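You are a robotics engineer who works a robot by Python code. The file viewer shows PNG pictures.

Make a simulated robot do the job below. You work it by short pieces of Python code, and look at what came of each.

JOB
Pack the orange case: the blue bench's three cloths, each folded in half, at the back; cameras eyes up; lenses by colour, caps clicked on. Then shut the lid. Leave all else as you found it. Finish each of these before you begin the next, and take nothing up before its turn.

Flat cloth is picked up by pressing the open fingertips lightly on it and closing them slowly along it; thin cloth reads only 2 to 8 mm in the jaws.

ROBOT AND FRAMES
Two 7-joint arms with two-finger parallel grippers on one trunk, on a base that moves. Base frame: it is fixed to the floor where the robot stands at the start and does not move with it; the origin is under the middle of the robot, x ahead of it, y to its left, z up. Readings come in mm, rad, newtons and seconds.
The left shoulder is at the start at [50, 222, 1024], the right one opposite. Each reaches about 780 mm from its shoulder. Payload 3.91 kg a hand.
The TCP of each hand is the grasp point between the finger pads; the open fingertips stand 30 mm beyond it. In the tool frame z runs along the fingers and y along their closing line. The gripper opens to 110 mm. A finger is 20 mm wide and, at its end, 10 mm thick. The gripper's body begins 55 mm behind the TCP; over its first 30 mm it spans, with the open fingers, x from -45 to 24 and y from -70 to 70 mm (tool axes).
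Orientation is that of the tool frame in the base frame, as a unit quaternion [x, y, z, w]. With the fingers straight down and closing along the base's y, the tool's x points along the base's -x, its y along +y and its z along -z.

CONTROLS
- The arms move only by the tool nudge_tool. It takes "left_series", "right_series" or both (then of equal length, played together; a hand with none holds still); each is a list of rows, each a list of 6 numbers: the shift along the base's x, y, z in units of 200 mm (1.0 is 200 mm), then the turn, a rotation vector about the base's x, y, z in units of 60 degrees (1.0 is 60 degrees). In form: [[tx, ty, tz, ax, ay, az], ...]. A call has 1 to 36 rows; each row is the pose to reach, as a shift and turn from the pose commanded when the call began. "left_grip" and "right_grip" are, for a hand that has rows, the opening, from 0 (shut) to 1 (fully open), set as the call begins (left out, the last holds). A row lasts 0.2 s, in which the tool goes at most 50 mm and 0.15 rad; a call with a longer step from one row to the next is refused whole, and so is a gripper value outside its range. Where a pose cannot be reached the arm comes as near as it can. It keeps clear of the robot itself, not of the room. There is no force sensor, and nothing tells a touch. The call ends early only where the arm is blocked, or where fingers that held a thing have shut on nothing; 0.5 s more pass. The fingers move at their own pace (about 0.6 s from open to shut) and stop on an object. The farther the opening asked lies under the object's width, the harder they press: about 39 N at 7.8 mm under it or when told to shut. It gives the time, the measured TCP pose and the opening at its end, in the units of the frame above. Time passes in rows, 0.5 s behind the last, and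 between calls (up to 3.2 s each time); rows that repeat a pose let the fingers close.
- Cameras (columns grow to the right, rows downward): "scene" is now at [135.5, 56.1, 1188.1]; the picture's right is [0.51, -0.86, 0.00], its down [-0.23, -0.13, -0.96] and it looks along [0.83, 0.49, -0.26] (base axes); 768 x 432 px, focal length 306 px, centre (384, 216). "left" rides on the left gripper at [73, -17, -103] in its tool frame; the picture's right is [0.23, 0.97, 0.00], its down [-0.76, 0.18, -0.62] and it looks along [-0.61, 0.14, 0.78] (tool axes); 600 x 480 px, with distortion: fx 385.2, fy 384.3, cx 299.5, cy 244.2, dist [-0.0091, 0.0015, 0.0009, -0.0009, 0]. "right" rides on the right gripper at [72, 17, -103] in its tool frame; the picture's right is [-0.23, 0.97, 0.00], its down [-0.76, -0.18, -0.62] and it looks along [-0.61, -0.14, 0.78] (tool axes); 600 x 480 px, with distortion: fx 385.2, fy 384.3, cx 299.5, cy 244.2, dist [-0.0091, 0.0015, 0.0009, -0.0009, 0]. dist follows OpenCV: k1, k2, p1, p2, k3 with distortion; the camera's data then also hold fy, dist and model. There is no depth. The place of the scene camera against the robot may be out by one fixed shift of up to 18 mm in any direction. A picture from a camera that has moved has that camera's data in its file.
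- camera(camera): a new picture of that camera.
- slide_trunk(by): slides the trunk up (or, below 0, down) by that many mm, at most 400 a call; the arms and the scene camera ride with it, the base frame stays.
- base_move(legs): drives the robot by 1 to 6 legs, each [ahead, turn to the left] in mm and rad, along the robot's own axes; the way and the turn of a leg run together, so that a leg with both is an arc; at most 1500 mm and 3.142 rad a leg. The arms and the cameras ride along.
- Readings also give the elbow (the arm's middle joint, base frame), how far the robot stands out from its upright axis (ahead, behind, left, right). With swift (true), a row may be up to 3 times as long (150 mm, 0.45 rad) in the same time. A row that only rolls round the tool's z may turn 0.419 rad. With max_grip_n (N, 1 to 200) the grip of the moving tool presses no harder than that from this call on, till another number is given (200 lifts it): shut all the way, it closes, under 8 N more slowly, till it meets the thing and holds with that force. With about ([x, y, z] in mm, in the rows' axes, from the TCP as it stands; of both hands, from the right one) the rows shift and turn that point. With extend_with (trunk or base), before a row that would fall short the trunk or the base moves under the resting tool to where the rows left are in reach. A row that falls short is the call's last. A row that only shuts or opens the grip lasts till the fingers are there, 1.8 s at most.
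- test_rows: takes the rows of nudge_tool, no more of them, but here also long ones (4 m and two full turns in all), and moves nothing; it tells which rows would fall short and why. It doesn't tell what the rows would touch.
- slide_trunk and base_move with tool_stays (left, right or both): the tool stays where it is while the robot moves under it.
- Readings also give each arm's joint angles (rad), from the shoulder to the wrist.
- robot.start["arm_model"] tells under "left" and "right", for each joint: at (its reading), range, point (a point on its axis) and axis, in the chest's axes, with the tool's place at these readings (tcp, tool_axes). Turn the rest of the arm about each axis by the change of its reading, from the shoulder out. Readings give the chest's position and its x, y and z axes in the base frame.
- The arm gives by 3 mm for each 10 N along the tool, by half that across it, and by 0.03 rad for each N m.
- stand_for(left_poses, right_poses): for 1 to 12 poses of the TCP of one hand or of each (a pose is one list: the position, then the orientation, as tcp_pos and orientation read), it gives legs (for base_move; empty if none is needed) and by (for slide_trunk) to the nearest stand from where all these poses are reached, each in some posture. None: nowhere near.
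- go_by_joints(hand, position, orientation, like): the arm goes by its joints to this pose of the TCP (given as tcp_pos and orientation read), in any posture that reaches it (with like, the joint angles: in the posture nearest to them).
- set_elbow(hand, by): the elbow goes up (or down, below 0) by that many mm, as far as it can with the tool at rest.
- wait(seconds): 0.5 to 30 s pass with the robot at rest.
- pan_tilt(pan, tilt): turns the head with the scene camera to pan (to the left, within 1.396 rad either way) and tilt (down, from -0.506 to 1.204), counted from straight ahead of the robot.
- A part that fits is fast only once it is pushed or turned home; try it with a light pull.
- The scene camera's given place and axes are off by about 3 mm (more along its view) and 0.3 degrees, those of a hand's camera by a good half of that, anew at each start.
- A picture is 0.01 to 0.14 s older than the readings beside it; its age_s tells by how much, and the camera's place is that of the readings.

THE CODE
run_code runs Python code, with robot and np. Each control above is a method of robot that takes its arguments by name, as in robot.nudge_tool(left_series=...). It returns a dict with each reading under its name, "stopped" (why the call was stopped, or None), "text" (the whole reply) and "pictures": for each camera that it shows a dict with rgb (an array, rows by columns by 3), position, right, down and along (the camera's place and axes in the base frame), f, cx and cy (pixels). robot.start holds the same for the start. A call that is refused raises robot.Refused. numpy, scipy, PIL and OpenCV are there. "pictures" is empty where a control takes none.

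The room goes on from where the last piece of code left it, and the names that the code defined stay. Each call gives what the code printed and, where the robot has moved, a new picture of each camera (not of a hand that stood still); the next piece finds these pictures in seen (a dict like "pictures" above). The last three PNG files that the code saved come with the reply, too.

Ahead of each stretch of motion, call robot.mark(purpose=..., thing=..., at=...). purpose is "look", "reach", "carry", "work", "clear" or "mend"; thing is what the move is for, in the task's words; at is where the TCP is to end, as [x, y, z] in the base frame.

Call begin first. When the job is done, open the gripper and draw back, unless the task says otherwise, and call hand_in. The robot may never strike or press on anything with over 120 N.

Request:
begin()

```text
The code runs in /workdir/runs/start0.
time_s: 0.0
left_tcp_pos: [334.7, 425.9, 1197.6]
left_orientation: [0.002, 1.0, -0.001, 0.0]
left_gripper_width: 110.0
left_joint angles: [-0.049, 2.429, 0.332, 1.208, 2.37, -2.009, -0.005]
left_elbow: [80.0, 412.0, 1252.0]
right_tcp_pos: [278.5, 15.7, 1186.2]
right_orientation: [0.0, 1.0, 0.0, 0.002]
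right_gripper_width: 110.0
right_joint angles: [2.724, 0.129, -1.794, 1.349, -0.449, 1.796, -1.923]
right_elbow: [175.0, -241.0, 1293.9]
trunk travel left (down, up): [-266.0, 217.0]
robot x, y, heading: [-3.9, -1.1, 0.001]
stands out: [380.0, 290.0, 500.0, 310.0]
chest position: [0.0, 0.0, 1023.9]
chest axes: [[1.0, 0.0, 0.0], [0.0, 1.0, 0.0], [0.0, 0.0, 1.0]]
head pan, tilt: [0.532, 0.267]
at 0 s; pictures: scene, right, left
```

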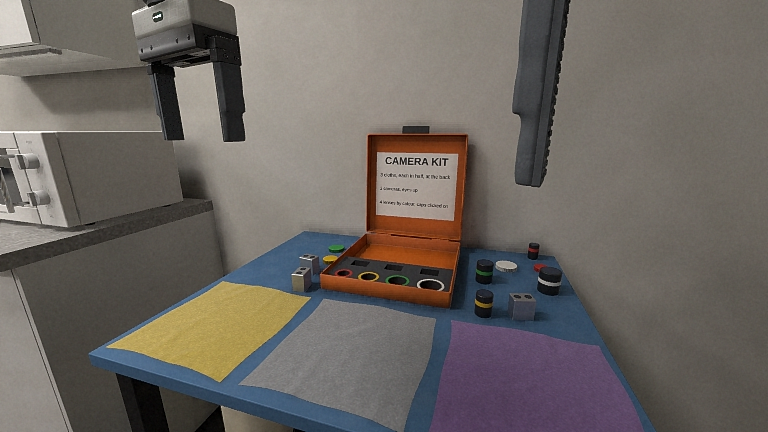

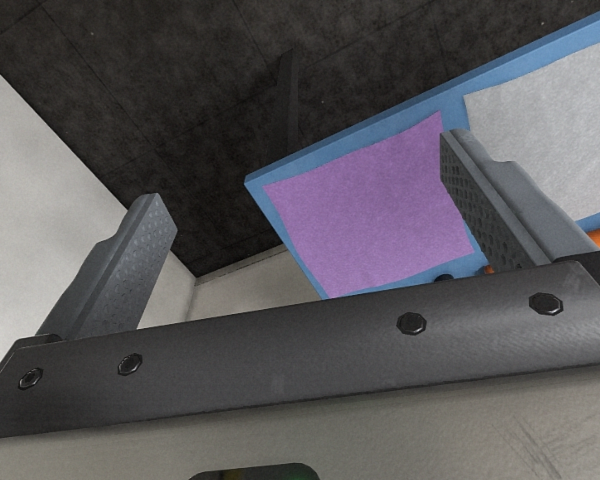

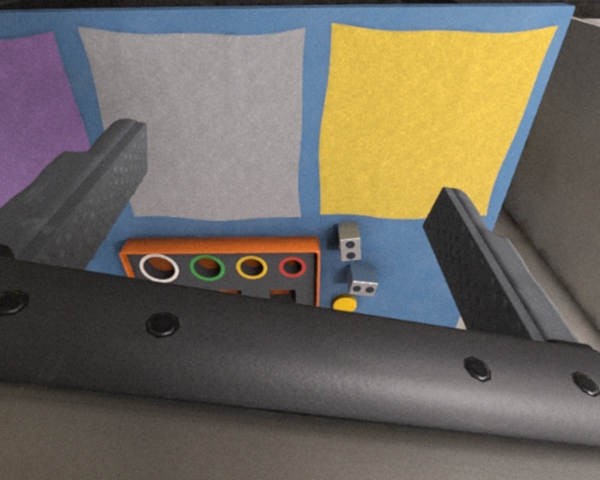

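```python
import pprint, cv2
from PIL import Image
s=robot.start
for k,v in s.items():
    if k not in ('pictures','text'): print(k, v)
for k,p in s['pictures'].items():
    print(k,{a:(b if a!='rgb' else b.shape) for a,b in p.items()})
im=Image.fromarray(s['pictures']['scene']['rgb'])
im.crop((270,110,590,340)).resize((1280,920),Image.LANCZOS).save('a.png')
print([m for m in dir(robot) if not m.startswith('_')])
```

```text
stopped None
time_s 0.0
left_tcp_pos [334.7, 425.9, 1197.6]
left_orientation [0.002, 1.0, -0.001, 0.0]
left_gripper_width 110.0
left_joint angles [-0.049, 2.429, 0.332, 1.208, 2.37, -2.009, -0.005]
left_elbow [80.0, 412.0, 1252.0]
right_tcp_pos [278.5, 15.7, 1186.2]
right_orientation [0.0, 1.0, 0.0, 0.002]
right_gripper_width 110.0
right_joint angles [2.724, 0.129, -1.794, 1.349, -0.449, 1.796, -1.923]
right_elbow [175.0, -241.0, 1293.9]
trunk travel left (down, up) [-266.0, 217.0]
robot x, y, heading [-3.9, -1.1, 0.001]
stands out [380.0, 290.0, 500.0, 310.0]
chest position [0.0, 0.0, 1023.9]
chest axes [[1.0, 0.0, 0.0], [0.0, 1.0, 0.0], [0.0, 0.0, 1.0]]
head pan, tilt [0.532, 0.267]
arm_model {'left': {'at': [-0.04852, 2.42985, 0.33126, 1.20707, 2.36998, -2.00922, -0.00524], 'range': [[-1.15192, 2.96706], [-0.40143, 2.56563], [-2.56563, 2.56563], [0.03491, 2.51327], [-2.86234, 2.86234], [-2.00713, 2.00713], [-3.00197, 3.00197]], 'point': [[50.0, 157.8, 0.0], [50.0, 222.2, 0.0], [53.3, 280.5, 67.5], [80.0, 411.7, 228.4], [157.3, 425.8, 280.5], [334.7, 426.2, 363.7], [334.7, 426.1, 308.7]], 'axis': [[0.0, -1.0, 0.0], [0.9988, 0.0, -0.0484], [-0.0367, -0.6531, -0.7564], [0.295, 0.7161, -0.6326], [-0.9054, -0.0021, -0.4246], [0.0014, -1.0, 0.0018], [0.0, 0.0018, 1.0]], 'slides': [False, False, False, False, False, False, False], 'tcp': [334.7, 425.9,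 173.7], 'tool_axes': [[-1.0, 0.0038, 0.0], [0.0038, 1.0, -0.0018], [0.0, -0.0018, -1.0]]}, 'right': {'at': [2.72498, 0.12846, -1.7949, 1.34896, -0.44872, 1.79525, -1.923], 'range': [[-1.15192, 2.96706], [-0.40143, 2.56563], [-2.56563, 2.56563], [0.03491, 2.51327], [-2.86234, 2.86234], [-2.00713, 2.00713], [-3.00197, 3.00197]], 'point': [[50.0, -157.8, 0.0], [50.0, -222.2, 0.0], [85.8, -233.7, 81.0], [174.5, -241.0, 270.4], [212.2, -163.4, 308.5], [278.0, 15.8, 352.3], [278.1, 15.8, 297.3]], 'axis': [[0.0, -1.0, 0.0], [0.9145, 0.0, -0.4047], [0.4013, -0.1281, 0.9069], [-0.8801, 0.2204, 0.4206], [0.3359, 0.9151, 0.2232], [-0.9385, 0.3451, -0.0026], [0.0027, -0.0002, -1.0]], 'slides': [False, False, False, False, False, False, False], 'tcp': [278.5, 15.7, 162.3], 'tool_axes': [[-1.0, 0.0002, -0.0027], [0.0002, 1.0, -0.0002], [0.0027, -0.0002, -1.0]]}}
scene {'position': array([ 135.5,   56.1, 1188.1]), 'right': array([ 0.5069, -0.862 ,  0.    ]), 'down': array([-0.2271, -0.1336, -0.9647]), 'along': array([ 0.8315,  0.489 , -0.2635]), 'f': 306.4, 'cx': 384.0, 'cy': 216.0, 'age_s': 0.052, 'rgb': (432, 768, 3)}
right {'position': array([ 205.6,   32.3, 1288.4]), 'right': array([ 2.267e-01,  9.740e-01, -2.000e-04]), 'down': array([ 0.7603, -0.1768,  0.6251]), 'along': array([ 0.6088, -0.1417, -0.7806]), 'f': 385.2, 'cx': 299.5, 'cy': 244.2, 'fy': 384.3, 'dist': array([-0.0091,  0.0015,  0.0009, -0.0009,  0.    ]), 'model': 'radial', 'age_s': 0.036, 'rgb': (480, 600, 3)}
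left {'position': array([ 262.4,  409.1, 1301.3]), 'right': array([-0.2241,  0.9746, -0.0021]), 'down': array([0.7625, 0.1766, 0.6225]), 'along': array([ 0.607 ,  0.1378, -0.7827]), 'f': 385.2, 'cx': 299.5, 'cy': 244.2, 'fy': 384.3, 'dist': array([-0.0091,  0.0015,  0.0009, -0.0009,  0.    ]), 'model': 'radial', 'age_s': 0.038, 'rgb': (480, 600, 3)}
['Refused', 'start']
at 0 s; pictures: a.png
```

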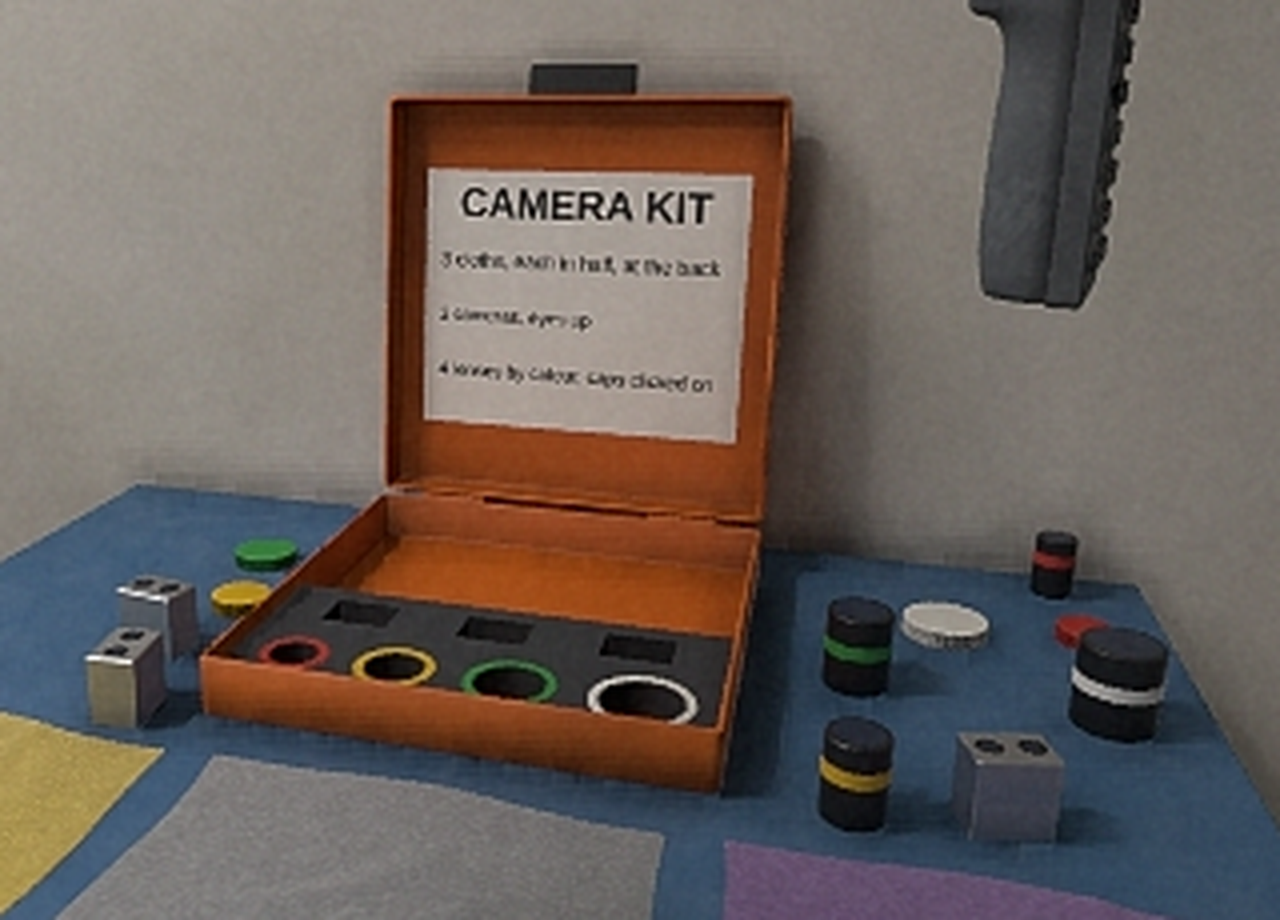

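```python
from scipy.spatial.transform import Rotation as Rot
from PIL import ImageDraw
np.set_printoptions(precision=1,suppress=True,linewidth=160)
def Kmat(p): return np.array([[p['f'],0,p['cx']],[0,p.get('fy',p['f']),p['cy']],[0,0,1.]])
def ray(p,u,v):
    if 'dist' in p and p['dist'] is not None:
        x,y=cv2.undistortPoints(np.array([[[u,v]]],float),Kmat(p),np.array(p['dist'],float))[0,0]
    else:
        x,y=(u-p['cx'])/p['f'],(v-p['cy'])/p.get('fy',p['f'])
    d=x*np.array(p['right'])+y*np.array(p['down'])+np.array(p['along'])
    return np.array(p['position'],float),d/np.linalg.norm(d)
def onz(p,u,v,z):
    o,d=ray(p,u,v); return o+d*(z-o[2])/d[2]
def proj(p,X):
    X=np.atleast_2d(np.array(X,float))-p['position']
    c=np.stack([X@p['right'],X@p['down'],X@p['along']],1)
    dist=np.array(p['dist'],float) if 'dist' in p else np.zeros(5)
    uv,_=cv2.projectPoints(c,np.zeros(3),np.zeros(3),Kmat(p),dist)
    return uv[:,0].squeeze()
def tri(*obs):
    A=np.zeros((3,3));b=np.zeros(3);rs=[]
    for p,u,v in obs:
        o,d=ray(p,u,v);M=np.eye(3)-np.outer(d,d);A+=M;b+=M@o;rs.append((o,M))
    X=np.linalg.solve(A,b)
    return X,[round(float(np.linalg.norm(M@(X-o))),1) for o,M in rs]
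def zoom(p,box,k,name,grid=20,pts=None):
    im=Image.fromarray(p['rgb']).crop(box); im=im.resize((int(im.width*k),int(im.height*k)),Image.BICUBIC)
    d=ImageDraw.Draw(im)
    if grid:
        for u in range((box[0]//grid+1)*grid,box[2],grid):
            x=(u+.5-box[0])*k; d.line([x,0,x,8],fill=(255,255,0)); d.text((x+2,8),str(u),fill=(255,255,0))
        for v in range((box[1]//grid+1)*grid,box[3],grid):
            y=(v+.5-box[1])*k; d.line([0,y,8,y],fill=(255,255,0)); d.text((10,y-4),str(v),fill=(255,255,0))
    if pts is not None:
        for u,v in np.atleast_2d(pts):
            x=(u+.5-box[0])*k;y=(v+.5-box[1])*k
            d.line([x-4,y,x+4,y],fill=(0,255,255));d.line([x,y-4,x,y+4],fill=(0,255,255))
    im.save(name)
P0=s['pictures']
S,L,R=P0['scene'],P0['left'],P0['right']
pairs={'yel back right':((312,296),(320,215)),'yel front right':((220,381),(332,24)),'yel front left':((107,346),(557,27)),'yel back left':((222,281),(487,215)),
'grey back left':((324,299),(301,217)),'grey front left':((240,384),(305,28)),'grey back right':((436,318),(134,216)),'bench fl':((89,354),(573,6))}
for k,(a,b) in pairs.items(): print(k,*tri((S,*a),(L,*b)))
zoom(S,(60,200,420,432),4,'a.png'); zoom(L,(60,190,420,340),4,'b.png'); zoom(S,(400,200,700,432),4,'c.png')
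```

```text
yel back right [572.2 505.1 835.3] [7.9, 7.9]
yel front right [328.6 455.8 833.3] [5.5, 5.5]
yel front left [275.3 689.6 838. ] [4.9, 4.9]
yel back left [513.6 741.7 838.1] [6.6, 6.6]
grey back left [584.5 480.1 829.7] [6.7, 6.7]
grey front left [340.3 428.1 830.8] [6.7, 6.7]
grey back right [636.  238.  833.3] [6.8, 6.8]
bench fl [253.9 695.9 834.9] [4.3, 4.3]
at 0 s; pictures: a.png, b.png, c.png
```

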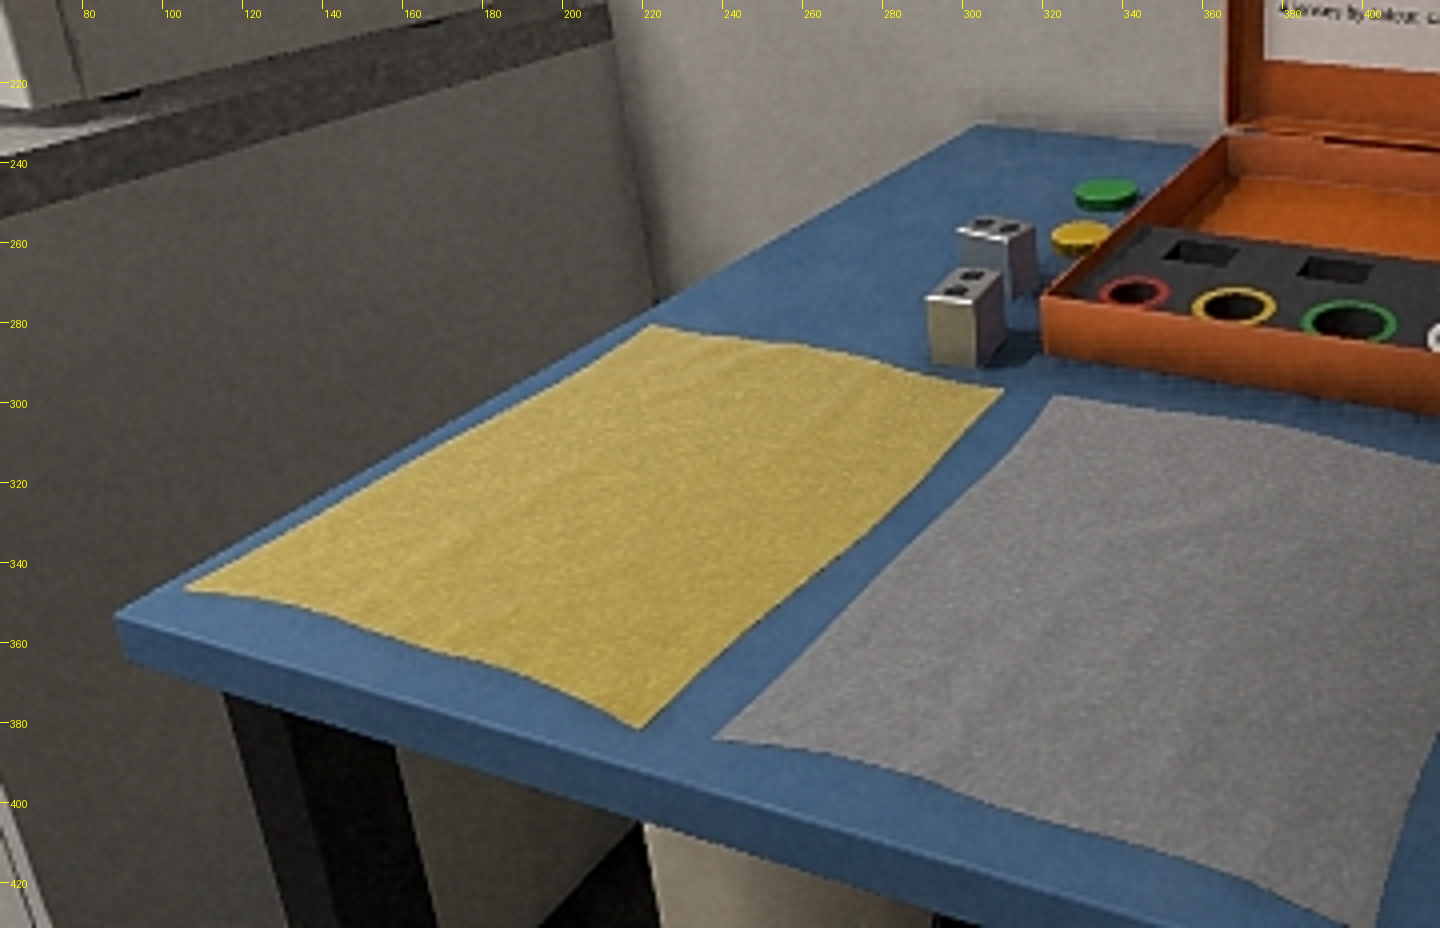

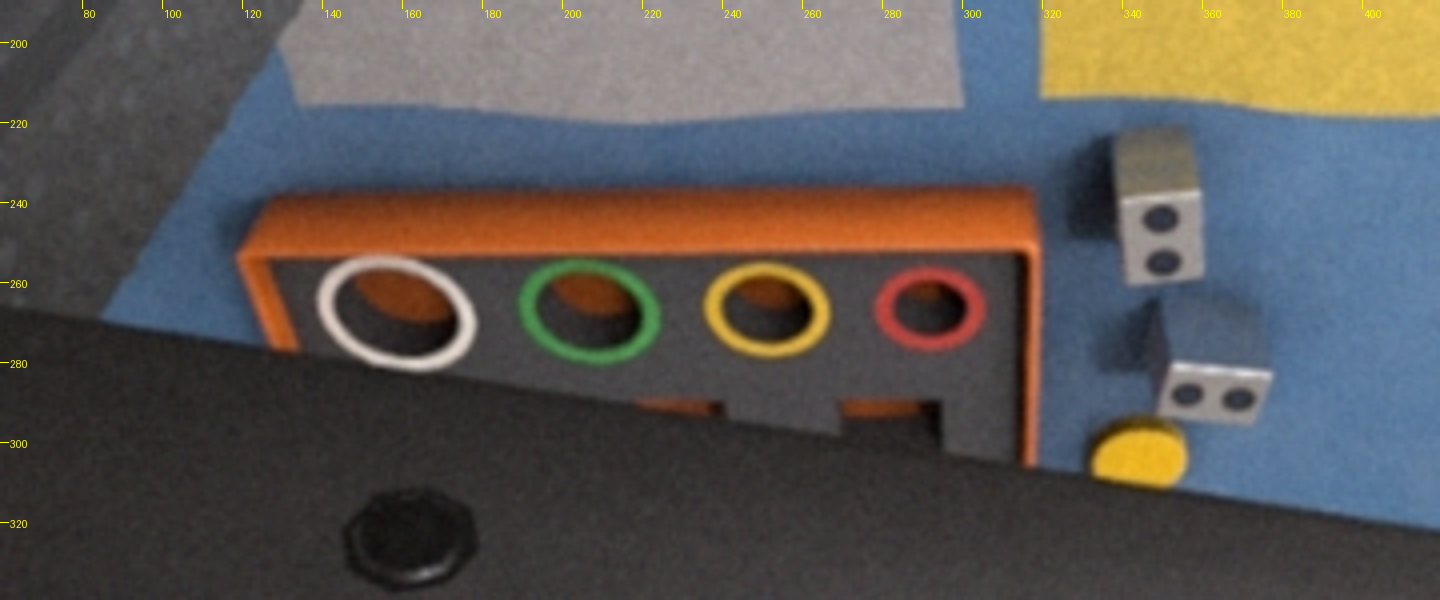

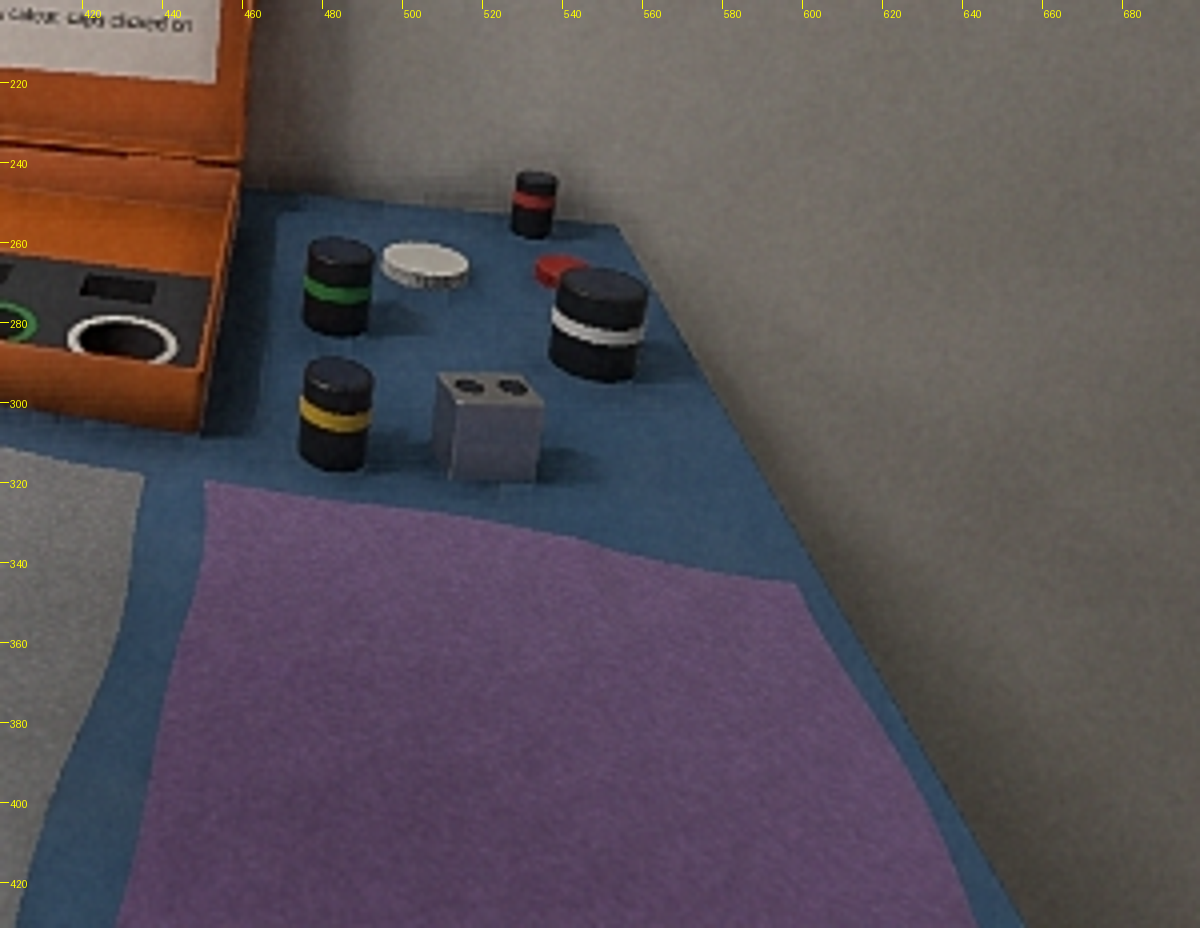

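```python
zoom(L,(0,0,340,120),4,'a.png'); zoom(R,(230,40,600,320),4,'b.png'); zoom(L,(300,0,600,240),4,'c.png')
```

```text
at 0 s; pictures: a.png, b.png, c.png
```

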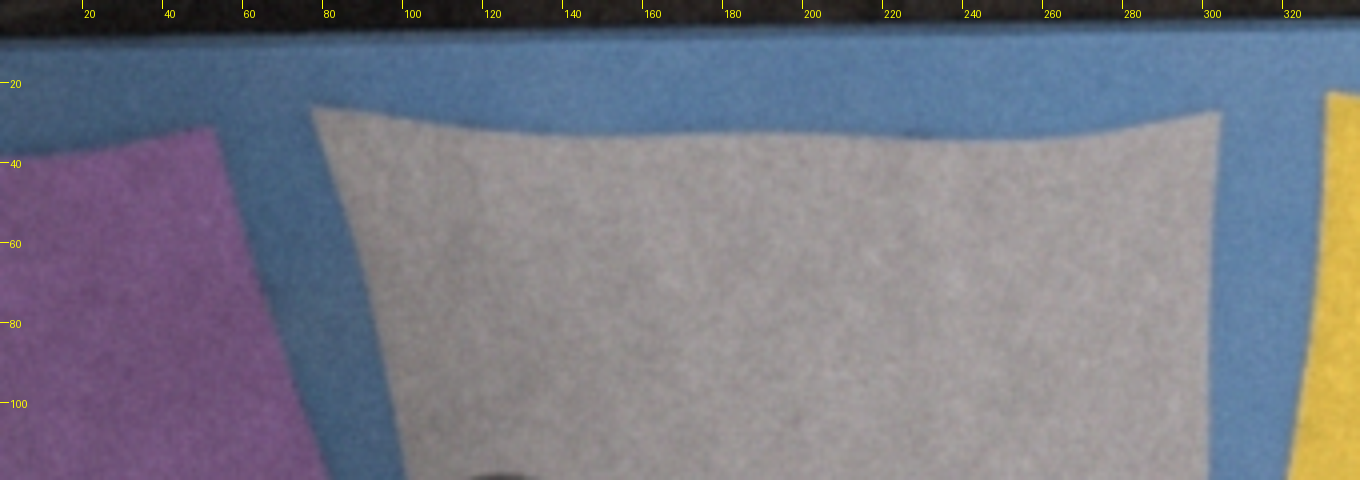

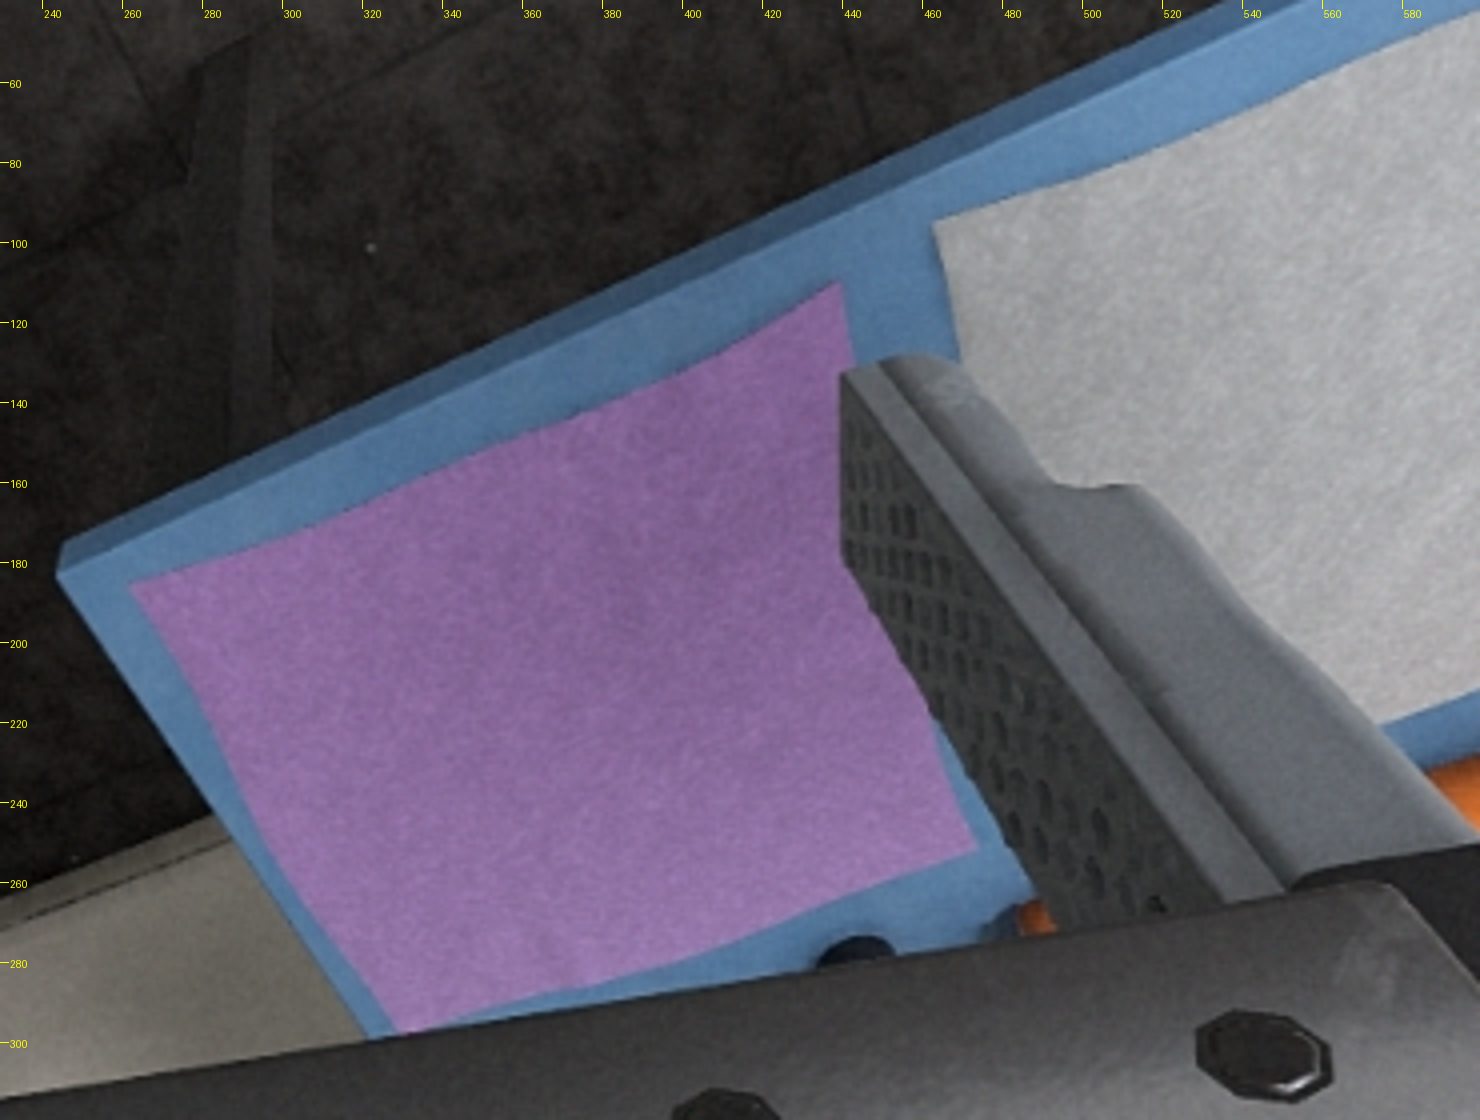

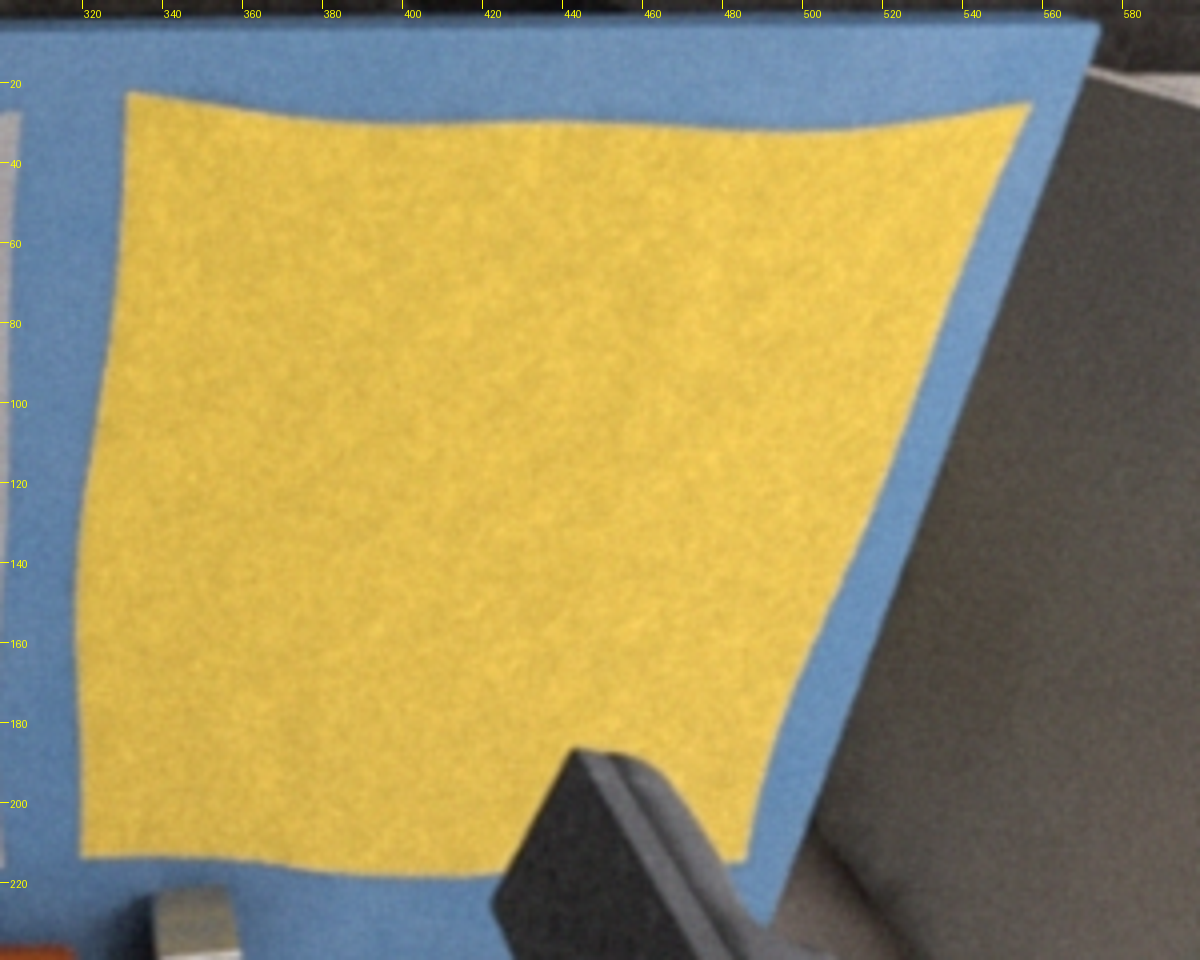

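```python
from scipy.optimize import least_squares
def z2(box,k,x,y): return (box[0]+x/k-.5,box[1]+y/k-.5)
bS1=(60,200);bS2=(400,200);bL1=(0,0);bL2=(300,0);bR=(230,40);bL3=(60,190)
obs={
'yFR':{'S':z2(bS1,4,640,728),'L':z2(bL2,4,127,91)},
'yFL':{'S':z2(bS1,4,184,588),'L':z2(bL2,4,1033,101)},
'yBR':{'S':z2(bS1,4,1006,390),'L':z2(bL2,4,81,858)},
'yBL':{'S':z2(bS1,4,651,324),'L':z2(bL2,4,747,861)},
'gFL':{'S':z2(bS1,4,712,739),'L':z2(bL1,4,1222,110)},
'gBL':{'S':z2(bS1,4,1054,395),'L':z2(bL3,4,964,107)},
'gBR':{'S':z2(bS2,4,145,475),'L':z2(bL3,4,299,105)},
'gFR':{'L':z2(bL1,4,311,105),'R':z2(bR,4,932,223)},
'pFL':{'L':z2(bL1,4,214,126),'R':z2(bR,4,840,279)},
'pBL':{'S':z2(bS2,4,205,480),'R':z2(bR,4,979,848)},
'pBR':{'S':z2(bS2,4,797,584),'R':z2(bR,4,400,1036)},
'pFR':{'R':z2(bR,4,128,585)},
}
for k in('gFR','pFL'): print(k,*tri((L,*obs[k]['L']),(R,*obs[k]['R'])))
def adj(p,dx,rv):
    q=dict(p);Rm=Rot.from_rotvec(rv).as_matrix();q['position']=np.array(p['position'])+dx
    for a in('right','down','along'): q[a]=Rm@np.array(p[a])
    return q
keys=list(obs)
def res(x):
    cams={'S':adj(S,x[0:3],x[3:6]),'L':adj(L,x[6:9],x[9:12]),'R':adj(R,x[12:15],x[15:18])}
    r=list(x[0:3]/10)+list(x[3:6]/.004)+list(x[6:9]/1.5)+list(x[9:12]/.003)+list(x[12:15]/1.5)+list(x[15:18]/.003)
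    for i,k in enumerate(keys):
        X=[x[19+2*i],x[20+2*i],x[18]]
        for c,uv in obs[k].items(): r+=list((proj(cams[c],X)-uv)/.5)
    return np.array(r)
x0=np.zeros(19+2*len(keys));x0[18]=835
for i,k in enumerate(keys):
    c,uv=list(obs[k].items())[0];x0[19+2*i:21+2*i]=onz({'S':S,'L':L,'R':R}[c],*uv,835)[:2]
f=least_squares(res,x0,x_scale='jac');x=f.x
print(x[0:3],x[3:6]*1000,x[6:9],x[9:12]*1000,x[12:15],x[15:18]*1000,x[18],f.cost)
C=np.linalg.inv(f.jac.T@f.jac);print(np.sqrt(np.diag(C))[[0,1,2,18]])
W={k:x[19+2*i:21+2*i] for i,k in enumerate(keys)};print(W)
```

```text
gFR [389.8 187.2 824. ] [1.2, 1.2]
pFL [400.9 160.4 824. ] [1.0, 1.0]
[-5.3  3.3 -9. ] [0.9 5.3 2. ] [ 1.3 -0.3 -0.8] [ 0.1 -0.6  0. ] [-1.2  0.2  1. ] [ 0.1 -0.7  0.8] 824.2383415343314 6.463247377475771
[2.2 2.6 2.2 4. ]
{'yFR': array([324.7, 457.3]), 'yFL': array([270.7, 698.9]), 'yBR': array([570.6, 509.3]), 'yBL': array([516.1, 752. ]), 'gFL': array([335.5, 430.5]), 'gBL': array([580.7, 482.5]), 'gBR': array([635.5, 240.3]), 'gFR': array([390.1, 187.7]), 'pFL': array([401.3, 161. ]), 'pBL': array([644.5, 213.5]), 'pBR': array([698.9, -28.6]), 'pFR': array([454.9, -79.4])}
at 0 s; pictures: none, as the robot has not moved
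```

```python
Sc=adj(S,x[0:3],x[3:6]);Lc=adj(L,x[6:9],x[9:12]);Rc=adj(R,x[12:15],x[15:18]);xcal0=x.copy()
ZT=824.
TH=np.radians(12.4);ea=np.array([np.cos(TH),np.sin(TH),0]);eb=np.array([-np.sin(TH),np.cos(TH),0]);ez=np.array([0,0,1.])
def B(X):
    X=np.array(X,float)
    if X.shape[-1]==2: return np.stack([X@ea[:2],X@eb[:2]],-1)
    return np.stack([X@ea,X@eb,X[...,2]],-1)
def Wd(a,b,z): return a*ea+b*eb+z*ez
for k in W: print(k,B(W[k]))
print('bench FL',B(onz(Lc,*z2(bL2,4,1101,32),ZT)),'FR',B(onz(Rc,*z2(bR,4,56,575),ZT)),'BL',B(onz(Sc,*z2(bS1,4,977,125),ZT)),'BR',B(onz(Sc,*z2(bS2,4,617,226),ZT)))
def t2(n,a,b):
    X,e=tri((Sc,*a),(Lc,*b));print(n,B(X),e)
t2('case FL top',z2(bS1,4,1042,296),z2(bL3,4,1041,245))
t2('case FL bot',z2(bS1,4,1043,353),z2(bL3,4,1033,186))
t2('case FR top',z2(bS2,4,203,372),z2(bL3,4,237,255))
t2('case FR bot',z2(bS2,4,200,434),z2(bL3,4,270,197))
t2('red ring',z2(bS1,4,1134,292),z2(bL3,4,931,309))
t2('yel ring',z2(bS1,4,1233,306),z2(bL3,4,767,310))
t2('grn ring',z2(bS1,4,1349,322),z2(bL3,4,590,311))
t2('wht ring',z2(bS2,4,122,341),z2(bL3,4,397,313))
t2('cam1 eye',z2(bS1,4,956,291),z2(bL3,4,1160,218))
t2('cam1 eye',z2(bS1,4,973,276),z2(bL3,4,1163,262))
t2('cam2 eye',z2(bS1,4,984,222),z2(bL3,4,1238,399))
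t2('cam2 eye',z2(bS1,4,1009,227),z2(bL3,4,1187,394))
t2('ycap',z2(bS1,4,1082,234),z2(bL3,4,1141,460))
zoom(S,(310,115,480,315),6,'a.png')
```

```text
yFR [415.4 376.9]
yFL [414.5 624.4]
yBR [666.6 374.9]
yBL [665.5 623.6]
gFL [420.1 348.4]
gBL [670.7 346.5]
gBR [672.3  98.2]
gFR [421.3  99.6]
pFL [426.5  71.1]
pBL [675.3  70.1]
pBR [ 676.5 -178. ]
pFR [ 427.3 -175.2]
bench FL [397.8 635.9 824. ] FR [ 413.3 -195.7  824. ] BL [1071.7  650.   824. ] BR [1087.6 -181.5  824. ]
case FL top [708.3 374.5 861.1] [1.0, 1.0]
case FL bot [705.6 373.4 827. ] [0.3, 0.3]
case FR top [714.2  77.1 861.7] [0.6, 0.6]
case FR bot [714.6  76.7 825.8] [0.7, 0.7]
red ring [747.6 334.2 852.1] [0.0, 0.0]
yel ring [747.9 270.5 852.7] [0.4, 0.4]
grn ring [750.1 201.  852.1] [0.1, 0.1]
wht ring [752.2 125.1 851.6] [0.3, 0.3]
cam1 eye [688.1 416.9 868.2] [0.3, 0.3]
cam1 eye [709.8 419.9 867.2] [0.0, 0.0]
cam2 eye [778.7 455.6 869.3] [0.1, 0.1]
cam2 eye [775.6 435.1 869.7] [0.0, 0.0]
ycap [853.4 426.4 833.7] [0.5, 0.5]
at 0 s; pictures: a.png
```

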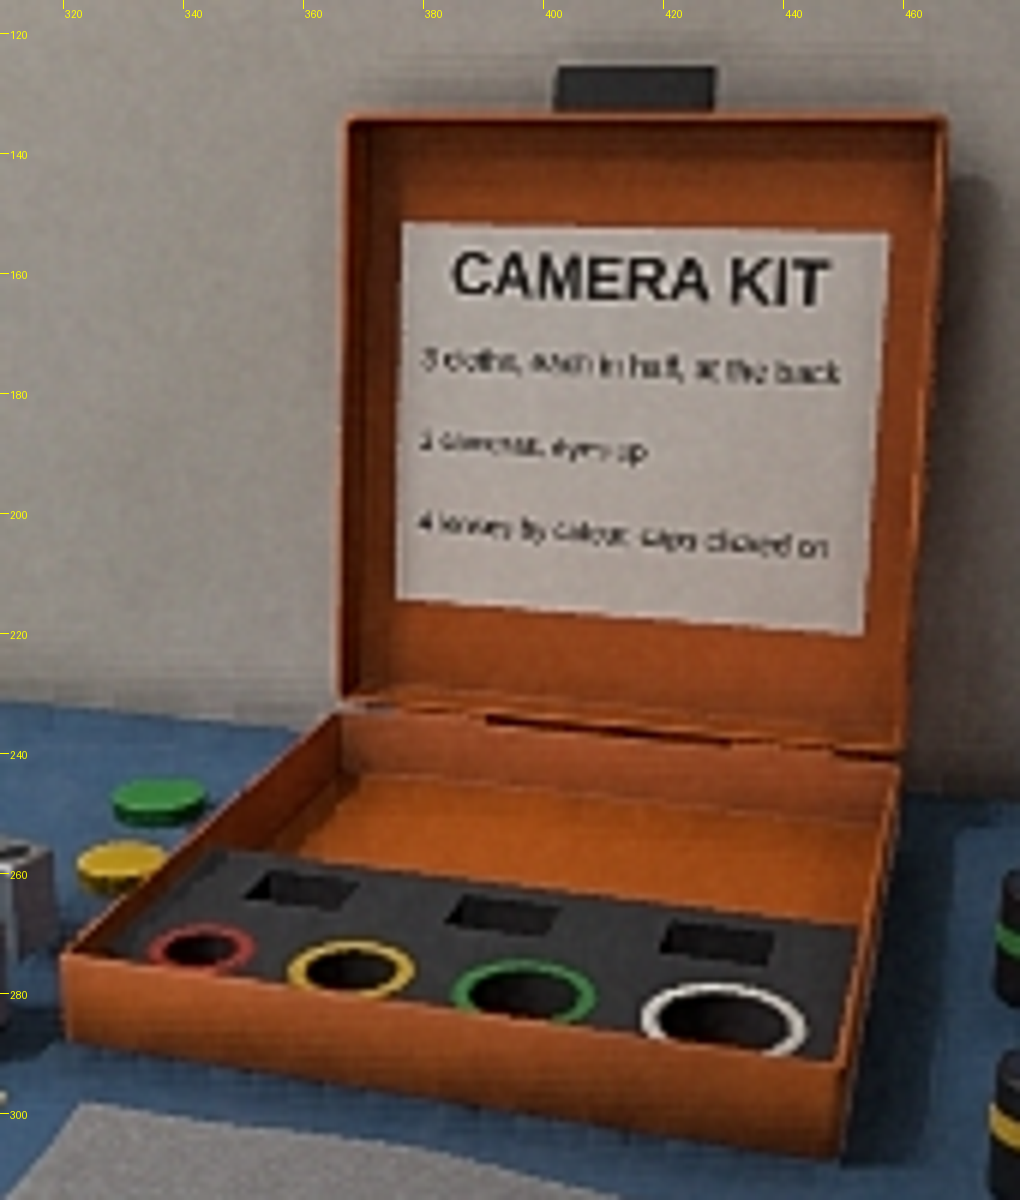

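```python
TH=np.radians(13.5);ea=np.array([np.cos(TH),np.sin(TH),0]);eb=np.array([-np.sin(TH),np.cos(TH),0])
for k in W: print(k,B(W[k]))
print('bench FL',B(onz(Lc,*z2(bL2,4,1101,32),ZT)),'FR',B(onz(Rc,*z2(bR,4,56,575),ZT)),'BL',B(onz(Sc,*z2(bS1,4,977,125),ZT)),'BR',B(onz(Sc,*z2(bS2,4,617,226),ZT)))
bb=(310,115)
for n,(u,v,z) in {'FLtop':(62,955,861),'FRtop':(845,1068,861),'BLtop':(338,711,861),'BRtop':(902,765,861),'foamBL':(215,850,852),'foamBR':(855,927,852),'floorBL':(357,772,827),'floorBR':(880,826,827),
 's1a':(270,871,852),'s1b':(358,880,852),'s1c':(338,910,852),'s1d':(246,898,852),'s2a':(464,894,852),'s2b':(562,904,852),'s2c':(548,934,852),'s2d':(446,924,852),'s3a':(668,921,852),'s3b':(775,931,852),'s3c':(770,965,852),'s3d':(658,952,852)}.items():
    print(n,B(onz(Sc,*z2(bb,6,u,v),z)))
def ona(p,u,v,a):
    o,d=ray(p,u,v);return o+d*(a-o@ea)/(d@ea)
def onb(p,u,v,b):
    o,d=ray(p,u,v);return o+d*(b-o@eb)/(d@eb)
print('lid TL',B(onb(Sc,*z2(bb,6,344,118),361)),'TR',B(onb(Sc,*z2(bb,6,947,118),63)))
for n,(u,v,z) in {'green lens':(340,250,868),'yel lens':(338,372,868),'white lens':(600,285,868),'red lens':(536,178,868),'cam3':(489,386,868),'white cap':(425,260,833),'red cap':(565,267,833)}.items():
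    print(n,B(onz(Sc,*z2(bS2,4,u,v),z)))
print('green cap',B(onz(Sc,*z2(bS1,4,1106,190),833)))
print('robot in bench axes',B([-3.9,-1.1,0]))
```

```text
yFR [422.5 368.9]
yFL [426.4 616.4]
yBR [673.7 362. ]
yBL [677.3 610.7]
gFL [426.7 340.3]
gBL [677.3 333.6]
gBR [674.1  85.3]
gFR [423.1  91.4]
pFL [427.8  62.9]
pBL [676.5  57.1]
pBR [ 673. -191.]
pFR [ 423.8 -183.4]
bench FL [409.9 628.1 824. ] FR [ 409.5 -203.6  824. ] BL [1084.   629.3  824. ] BR [1083.9 -202.3  824. ]
FLtop [716.1 360.8 861. ]
FRtop [715.8  63.6 861. ]
BLtop [1022.3  360.9  861. ]
BRtop [1023.3   64.4  861. ]
foamBL [847.3 355.4 852. ]
foamBR [848.6  71.4 852. ]
floorBL [1022.5  350.7  827. ]
floorBR [1024.9   73.2  827. ]
s1a [832.7 322.6 852. ]
s1b [834.6 282.2 852. ]
s1c [803.3 279.9 852. ]
s1d [803.4 321.5 852. ]
s2a [833.8 233.9 852. ]
s2b [836.  191.5 852. ]
s2c [806.2 190.1 852. ]
s2d [803.3 232.6 852. ]
s3a [832.3 145.7 852. ]
s3b [835.4 102.3 852. ]
s3c [804.2 100.2 852. ]
s3d [802.9 144.3 852. ]
lid TL [1048.4  361.  1169.8] TR [1007.6   63.  1170.1]
green lens [877.1  -3.6 868. ]
yel lens [722.4  -1.4 868. ]
white lens [ 868.7 -146.   868. ]
red lens [1046.7 -137.7  868. ]
cam3 [729.5 -71.6 868. ]
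white cap [959.2 -61.3 833. ]
red cap [ 973.9 -148.9  833. ]
green cap [946.6 431.8 833. ]
robot in bench axes [-4.  -0.2  0. ]
at 0 s; pictures: none, as the robot has not moved
```

```python
robot.mark(purpose="look",thing="floor under the blue bench",at=[334.7,425.9,1197.6])
r=robot.pan_tilt(pan=0.45,tilt=0.95)
print(r['text'])
```

```text
time_s: 1.0
left_tcp_pos: [334.7, 425.9, 1197.5]
left_orientation: [0.002, 1.0, -0.001, 0.0]
left_gripper_width: 110.0
left_joint angles: [-0.049, 2.429, 0.332, 1.208, 2.37, -2.009, -0.005]
left_elbow: [80.0, 412.0, 1252.0]
right_tcp_pos: [278.5, 15.7, 1186.2]
right_orientation: [0.0, 1.0, 0.0, 0.001]
right_gripper_width: 110.0
right_joint angles: [2.724, 0.129, -1.794, 1.349, -0.449, 1.796, -1.923]
right_elbow: [175.0, -241.0, 1293.9]
trunk travel left (down, up): [-266.0, 217.0]
robot x, y, heading: [-3.9, -1.1, 0.001]
stands out: [380.0, 290.0, 500.0, 310.0]
chest position: [0.0, 0.0, 1023.9]
chest axes: [[1.0, 0.0, 0.0], [0.0, 1.0, 0.0], [0.0, 0.0, 1.0]]
head pan, tilt: [0.525, 0.326]
cut short: leg 1
at 1 s; pictures: scene
```

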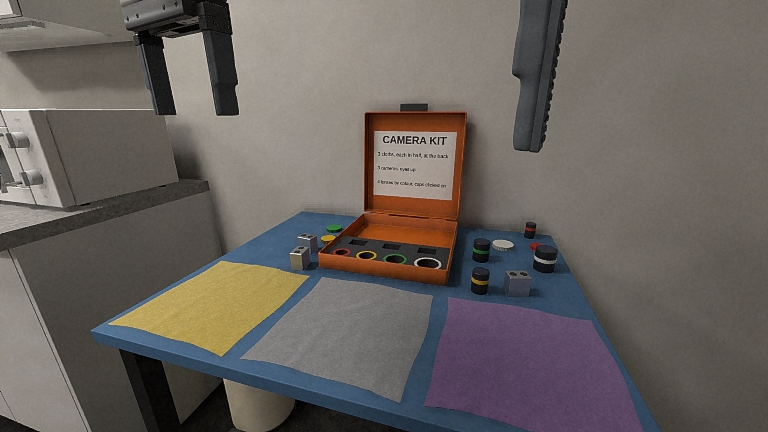

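```python
print({k:v for k,v in r.items() if k not in('pictures','text')})
p=seen['scene'];print({k:v for k,v in p.items() if k!='rgb'})
S1=adj(p,xcal0[0:3],xcal0[3:6])
for uv in [(232,420),(260,432),(292,412),(140,430),(215,385)]: print(uv,B(onz(S1,*uv,0)))
print('right leg foot',B(onz(Rc,*z2(bR,4,250,35),0)),B(onz(Rc,*z2(bR,4,190,70),0)))
def quat(Rm): return list(Rot.from_matrix(Rm).as_quat())
def ori(yaw_deg,tilt_deg=0,roll_deg=0):
    # yaw: about z from the reference (tool x -> -a, closing along b); tilt: fingers swing toward +a
    R0=np.array([-ea,eb,-ez]).T
    return (Rot.from_rotvec(-eb*np.radians(tilt_deg))*Rot.from_rotvec(ea*np.radians(roll_deg))*Rot.from_rotvec(ez*np.radians(yaw_deg))).as_matrix()@R0
print(ori(0,30)[:,2]*100)
def pose(a,b,z,Rm): return [float(v) for v in list(Wd(a,b,z))+quat(Rm)]
print(robot.stand_for(left_poses=[pose(550,310,854,ori(0)),pose(985,310,860,ori(0,25)),pose(550,580,854,ori(0))],right_poses=[pose(550,110,854,ori(0)),pose(985,110,860,ori(0,25)),pose(550,-160,854,ori(0))]))
```

```text
{'stopped': None, 'time_s': 1.0, 'left_tcp_pos': [334.7, 425.9, 1197.5], 'left_orientation': [0.002, 1.0, -0.001, 0.0], 'left_gripper_width': 110.0, 'left_joint angles': [-0.049, 2.429, 0.332, 1.208, 2.37, -2.009, -0.005], 'left_elbow': [80.0, 412.0, 1252.0], 'right_tcp_pos': [278.5, 15.7, 1186.2], 'right_orientation': [0.0, 1.0, 0.0, 0.001], 'right_gripper_width': 110.0, 'right_joint angles': [2.724, 0.129, -1.794, 1.349, -0.449, 1.796, -1.923], 'right_elbow': [175.0, -241.0, 1293.9], 'trunk travel left (down, up)': [-266.0, 217.0], 'robot x, y, heading': [-3.9, -1.1, 0.001], 'stands out': [380.0, 290.0, 500.0, 310.0], 'chest position': [0.0, 0.0, 1023.9], 'chest axes': [[1.0, 0.0, 0.0], [0.0, 1.0, 0.0], [0.0, 0.0, 1.0]], 'head pan, tilt': [0.525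, 0.326], 'cut short': 'leg 1'}
{'position': array([ 135.5,   55.2, 1181.5]), 'right': array([ 0.5, -0.9,  0. ]), 'down': array([-0.3, -0.2, -0.9]), 'along': array([ 0.8,  0.5, -0.3]), 'f': 306.4, 'cx': 384.0, 'cy': 216.0, 'age_s': 0.029}
(232, 420) [825.2 873.3   0. ]
(260, 432) [816.  733.5   0. ]
(292, 412) [924.2 661.3   0. ]
(140, 430) [ 689.4 1187.4    0. ]
(215, 385) [ 940.3 1070.     0. ]
right leg foot [ 433.5 -154.7    0. ] [ 434.9 -207.6    0. ]
[ 48.6  11.7 -86.6]
{'stopped': None, 'text': 'legs: None\nby: None', 'legs': None, 'by': None, 'pictures': {}}
at 1 s; pictures: scene
```

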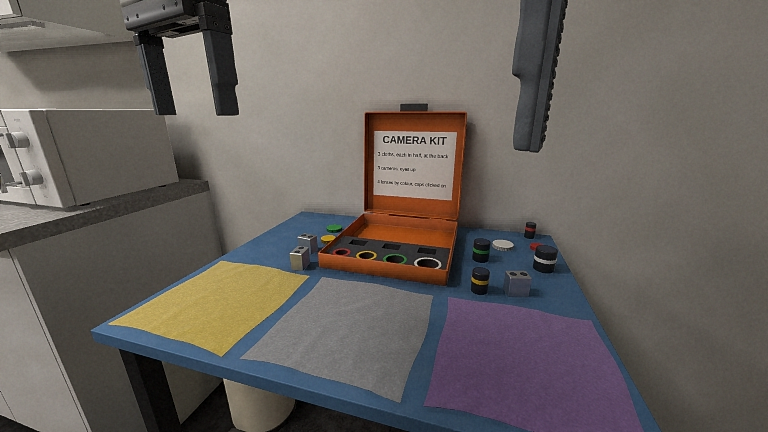

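```python
AM=robot.start['arm_model']
def rod(k,t):
    K=np.array([[0,-k[2],k[1]],[k[2],0,-k[0]],[-k[1],k[0],0]]);return np.eye(3)+np.sin(t)*K+(1-np.cos(t))*K@K
for h in AM:
    AM[h]['ax']=[np.array(a)/np.linalg.norm(a) for a in AM[h]['axis']];AM[h]['pt']=np.array(AM[h]['point'])
    u,_,vt=np.linalg.svd(np.array(AM[h]['tool_axes']).T);AM[h]['R']=u@vt
def fk(h,q,full=False):
    m=AM[h];Rm=np.eye(3);t=np.zeros(3);pts=[];axs=[]
    for i in range(7):
        pts.append(Rm@m['pt'][i]+t);axs.append(Rm@m['ax'][i])
        Ri=rod(m['ax'][i],q[i]-m['at'][i]);t=t+Rm@(m['pt'][i]-Ri@m['pt'][i]);Rm=Rm@Ri
    p=Rm@np.array(m['tcp'])+t;Rt=Rm@m['R']
    return (p,Rt,np.array(pts),np.array(axs)) if full else (p,Rt)
for h in AM:
    p_,R_,pts,axs=fk(h,np.zeros(7),True);print(h,p_,R_.round(2).tolist());print(pts,axs)
for name,kw in {
 'grey':dict(left_poses=[pose(550,312,854,ori(-90))],right_poses=[pose(550,112,854,ori(90))]),
 'yellow':dict(left_poses=[pose(550,590,854,ori(-90))],right_poses=[pose(550,390,854,ori(90))]),
 'bay':dict(left_poses=[pose(975,312,965,ori(-90,35)),pose(870,312,860,ori(-90,35))],right_poses=[pose(975,112,965,ori(90,35)),pose(870,112,860,ori(90,35))]),
 'red lens':dict(right_poses=[pose(1047,-138,880,ori(0))]),
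 'red lens t':dict(right_poses=[pose(1047,-138,880,ori(0,45))]),
 'green cap':dict(left_poses=[pose(947,432,856,ori(0))]),
 }.items():
    r=robot.stand_for(**kw);print(name,r['text'].replace('\n',' '))
    if r['legs'] is not None:
        X=np.array([-3.9,-1.1]);hd=0.001
        for d,t in r['legs']:
            X=X+(d*np.array([np.cos(hd),np.sin(hd)]) if abs(t)<1e-6 else d/t*np.array([np.sin(hd+t)-np.sin(hd),np.cos(hd)-np.cos(hd+t)]));hd+=t
        print('   ',B(X),np.degrees(hd-TH))
```

```text
left [  50.1  222.3 -775.7] [[-1.0, -0.0, 0.0], [-0.0, 1.0, 0.0], [-0.0, 0.0, -1.0]]
[[  50.   157.8    0. ]
 [  50.   222.2    0. ]
 [  50.   222.2  -89.3]
 [  70.   222.2 -297.6]
 [  50.   222.2 -389.8]
 [  50.1  222.2 -585.7]
 [  50.1  222.2 -640.7]] [[ 0. -1.  0.]
 [ 1.  0.  0.]
 [-0. -0.  1.]
 [ 0. -1. -0.]
 [-0. -0.  1.]
 [ 0. -1. -0.]
 [-0. -0.  1.]]
right [  50.1 -222.3 -775.6] [[-1.0, -0.0, -0.0], [-0.0, 1.0, 0.0], [0.0, 0.0, -1.0]]
[[  50.  -157.8    0. ]
 [  50.  -222.2    0. ]
 [  50.  -222.3  -89.3]
 [  70.1 -222.2 -297.6]
 [  50.1 -222.2 -389.8]
 [  50.1 -222.2 -585.6]
 [  50.1 -222.2 -640.6]] [[ 0. -1.  0.]
 [-1.  0.  0.]
 [ 0.  0. -1.]
 [-0. -1. -0.]
 [ 0.  0. -1.]
 [ 0. -1. -0.]
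 [-0.  0. -1.]]
grey legs: [[0.0, 0.785], [212.1, 0.0], [0.0, -0.785]] by: 0.0
    [176.7 110.8] -13.442704220486917
yellow legs: [[0.0, 1.19], [403.9, 0.0], [0.0, -1.19]] by: 0.0
    [229.1 329.6] -13.442704220486924
bay legs: [[0.0, 0.927], [375.0, 0.0], [0.0, -0.665]] by: 100.0
    [284.6 239.2] 1.5687900119406517
red lens legs: [[0.0, -0.267], [855.1, 0.0], [0.0, 1.314]] by: 0.0
    [ 745.7 -411.3] 46.54597692971028
red lens t legs: [[0.0, 0.785], [318.2, 0.0], [0.0, 0.262]] by: -100.0
    [267.2 166.3] 46.54597692971028
green cap legs: [[0.0, 0.927], [375.0, 0.0], [0.0, -1.45]] by: -100.0
    [284.6 239.2] -43.408396905828965
at 1 s; pictures: scene
```

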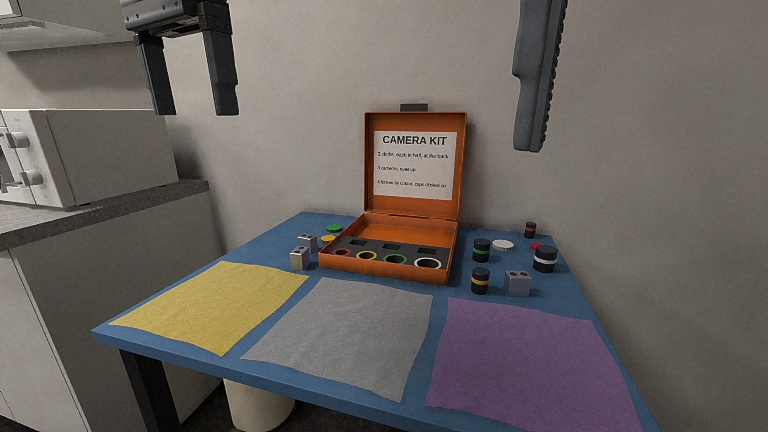

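```python
import time
def legs_end(legs,X=(-3.9,-1.1),hd=0.001):
    X=np.array(X,float)
    for d,t in legs:
        X=X+(d*np.array([np.cos(hd),np.sin(hd)]) if abs(t)<1e-6 else d/t*np.array([np.sin(hd+t)-np.sin(hd),np.cos(hd)-np.cos(hd+t)]));hd+=t
    return X,hd
t0=time.time()
for a in (860,890,910,930,950,980):
  for bc in (150,260):
    r=robot.stand_for(left_poses=[pose(a,bc+200,856,ori(0))],right_poses=[pose(a,bc-200,856,ori(0))])
    if r['legs'] is not None:
        X,hd=legs_end(r['legs']);print(a,bc,B(X),round(np.degrees(hd-TH),1),r['by'])
    else: print(a,bc,None)
print(time.time()-t0)
```

```text
860 150 [284.6 239.2] 1.6 0.0
860 260 [284.6 239.2] 1.6 0.0
890 150 None
890 260 [284.6 239.2] 1.6 0.0
910 150 None
910 260 None
930 150 None
930 260 None
950 150 None
950 260 None
980 150 None
980 260 None
4.673830986022949
at 1 s; pictures: scene
```

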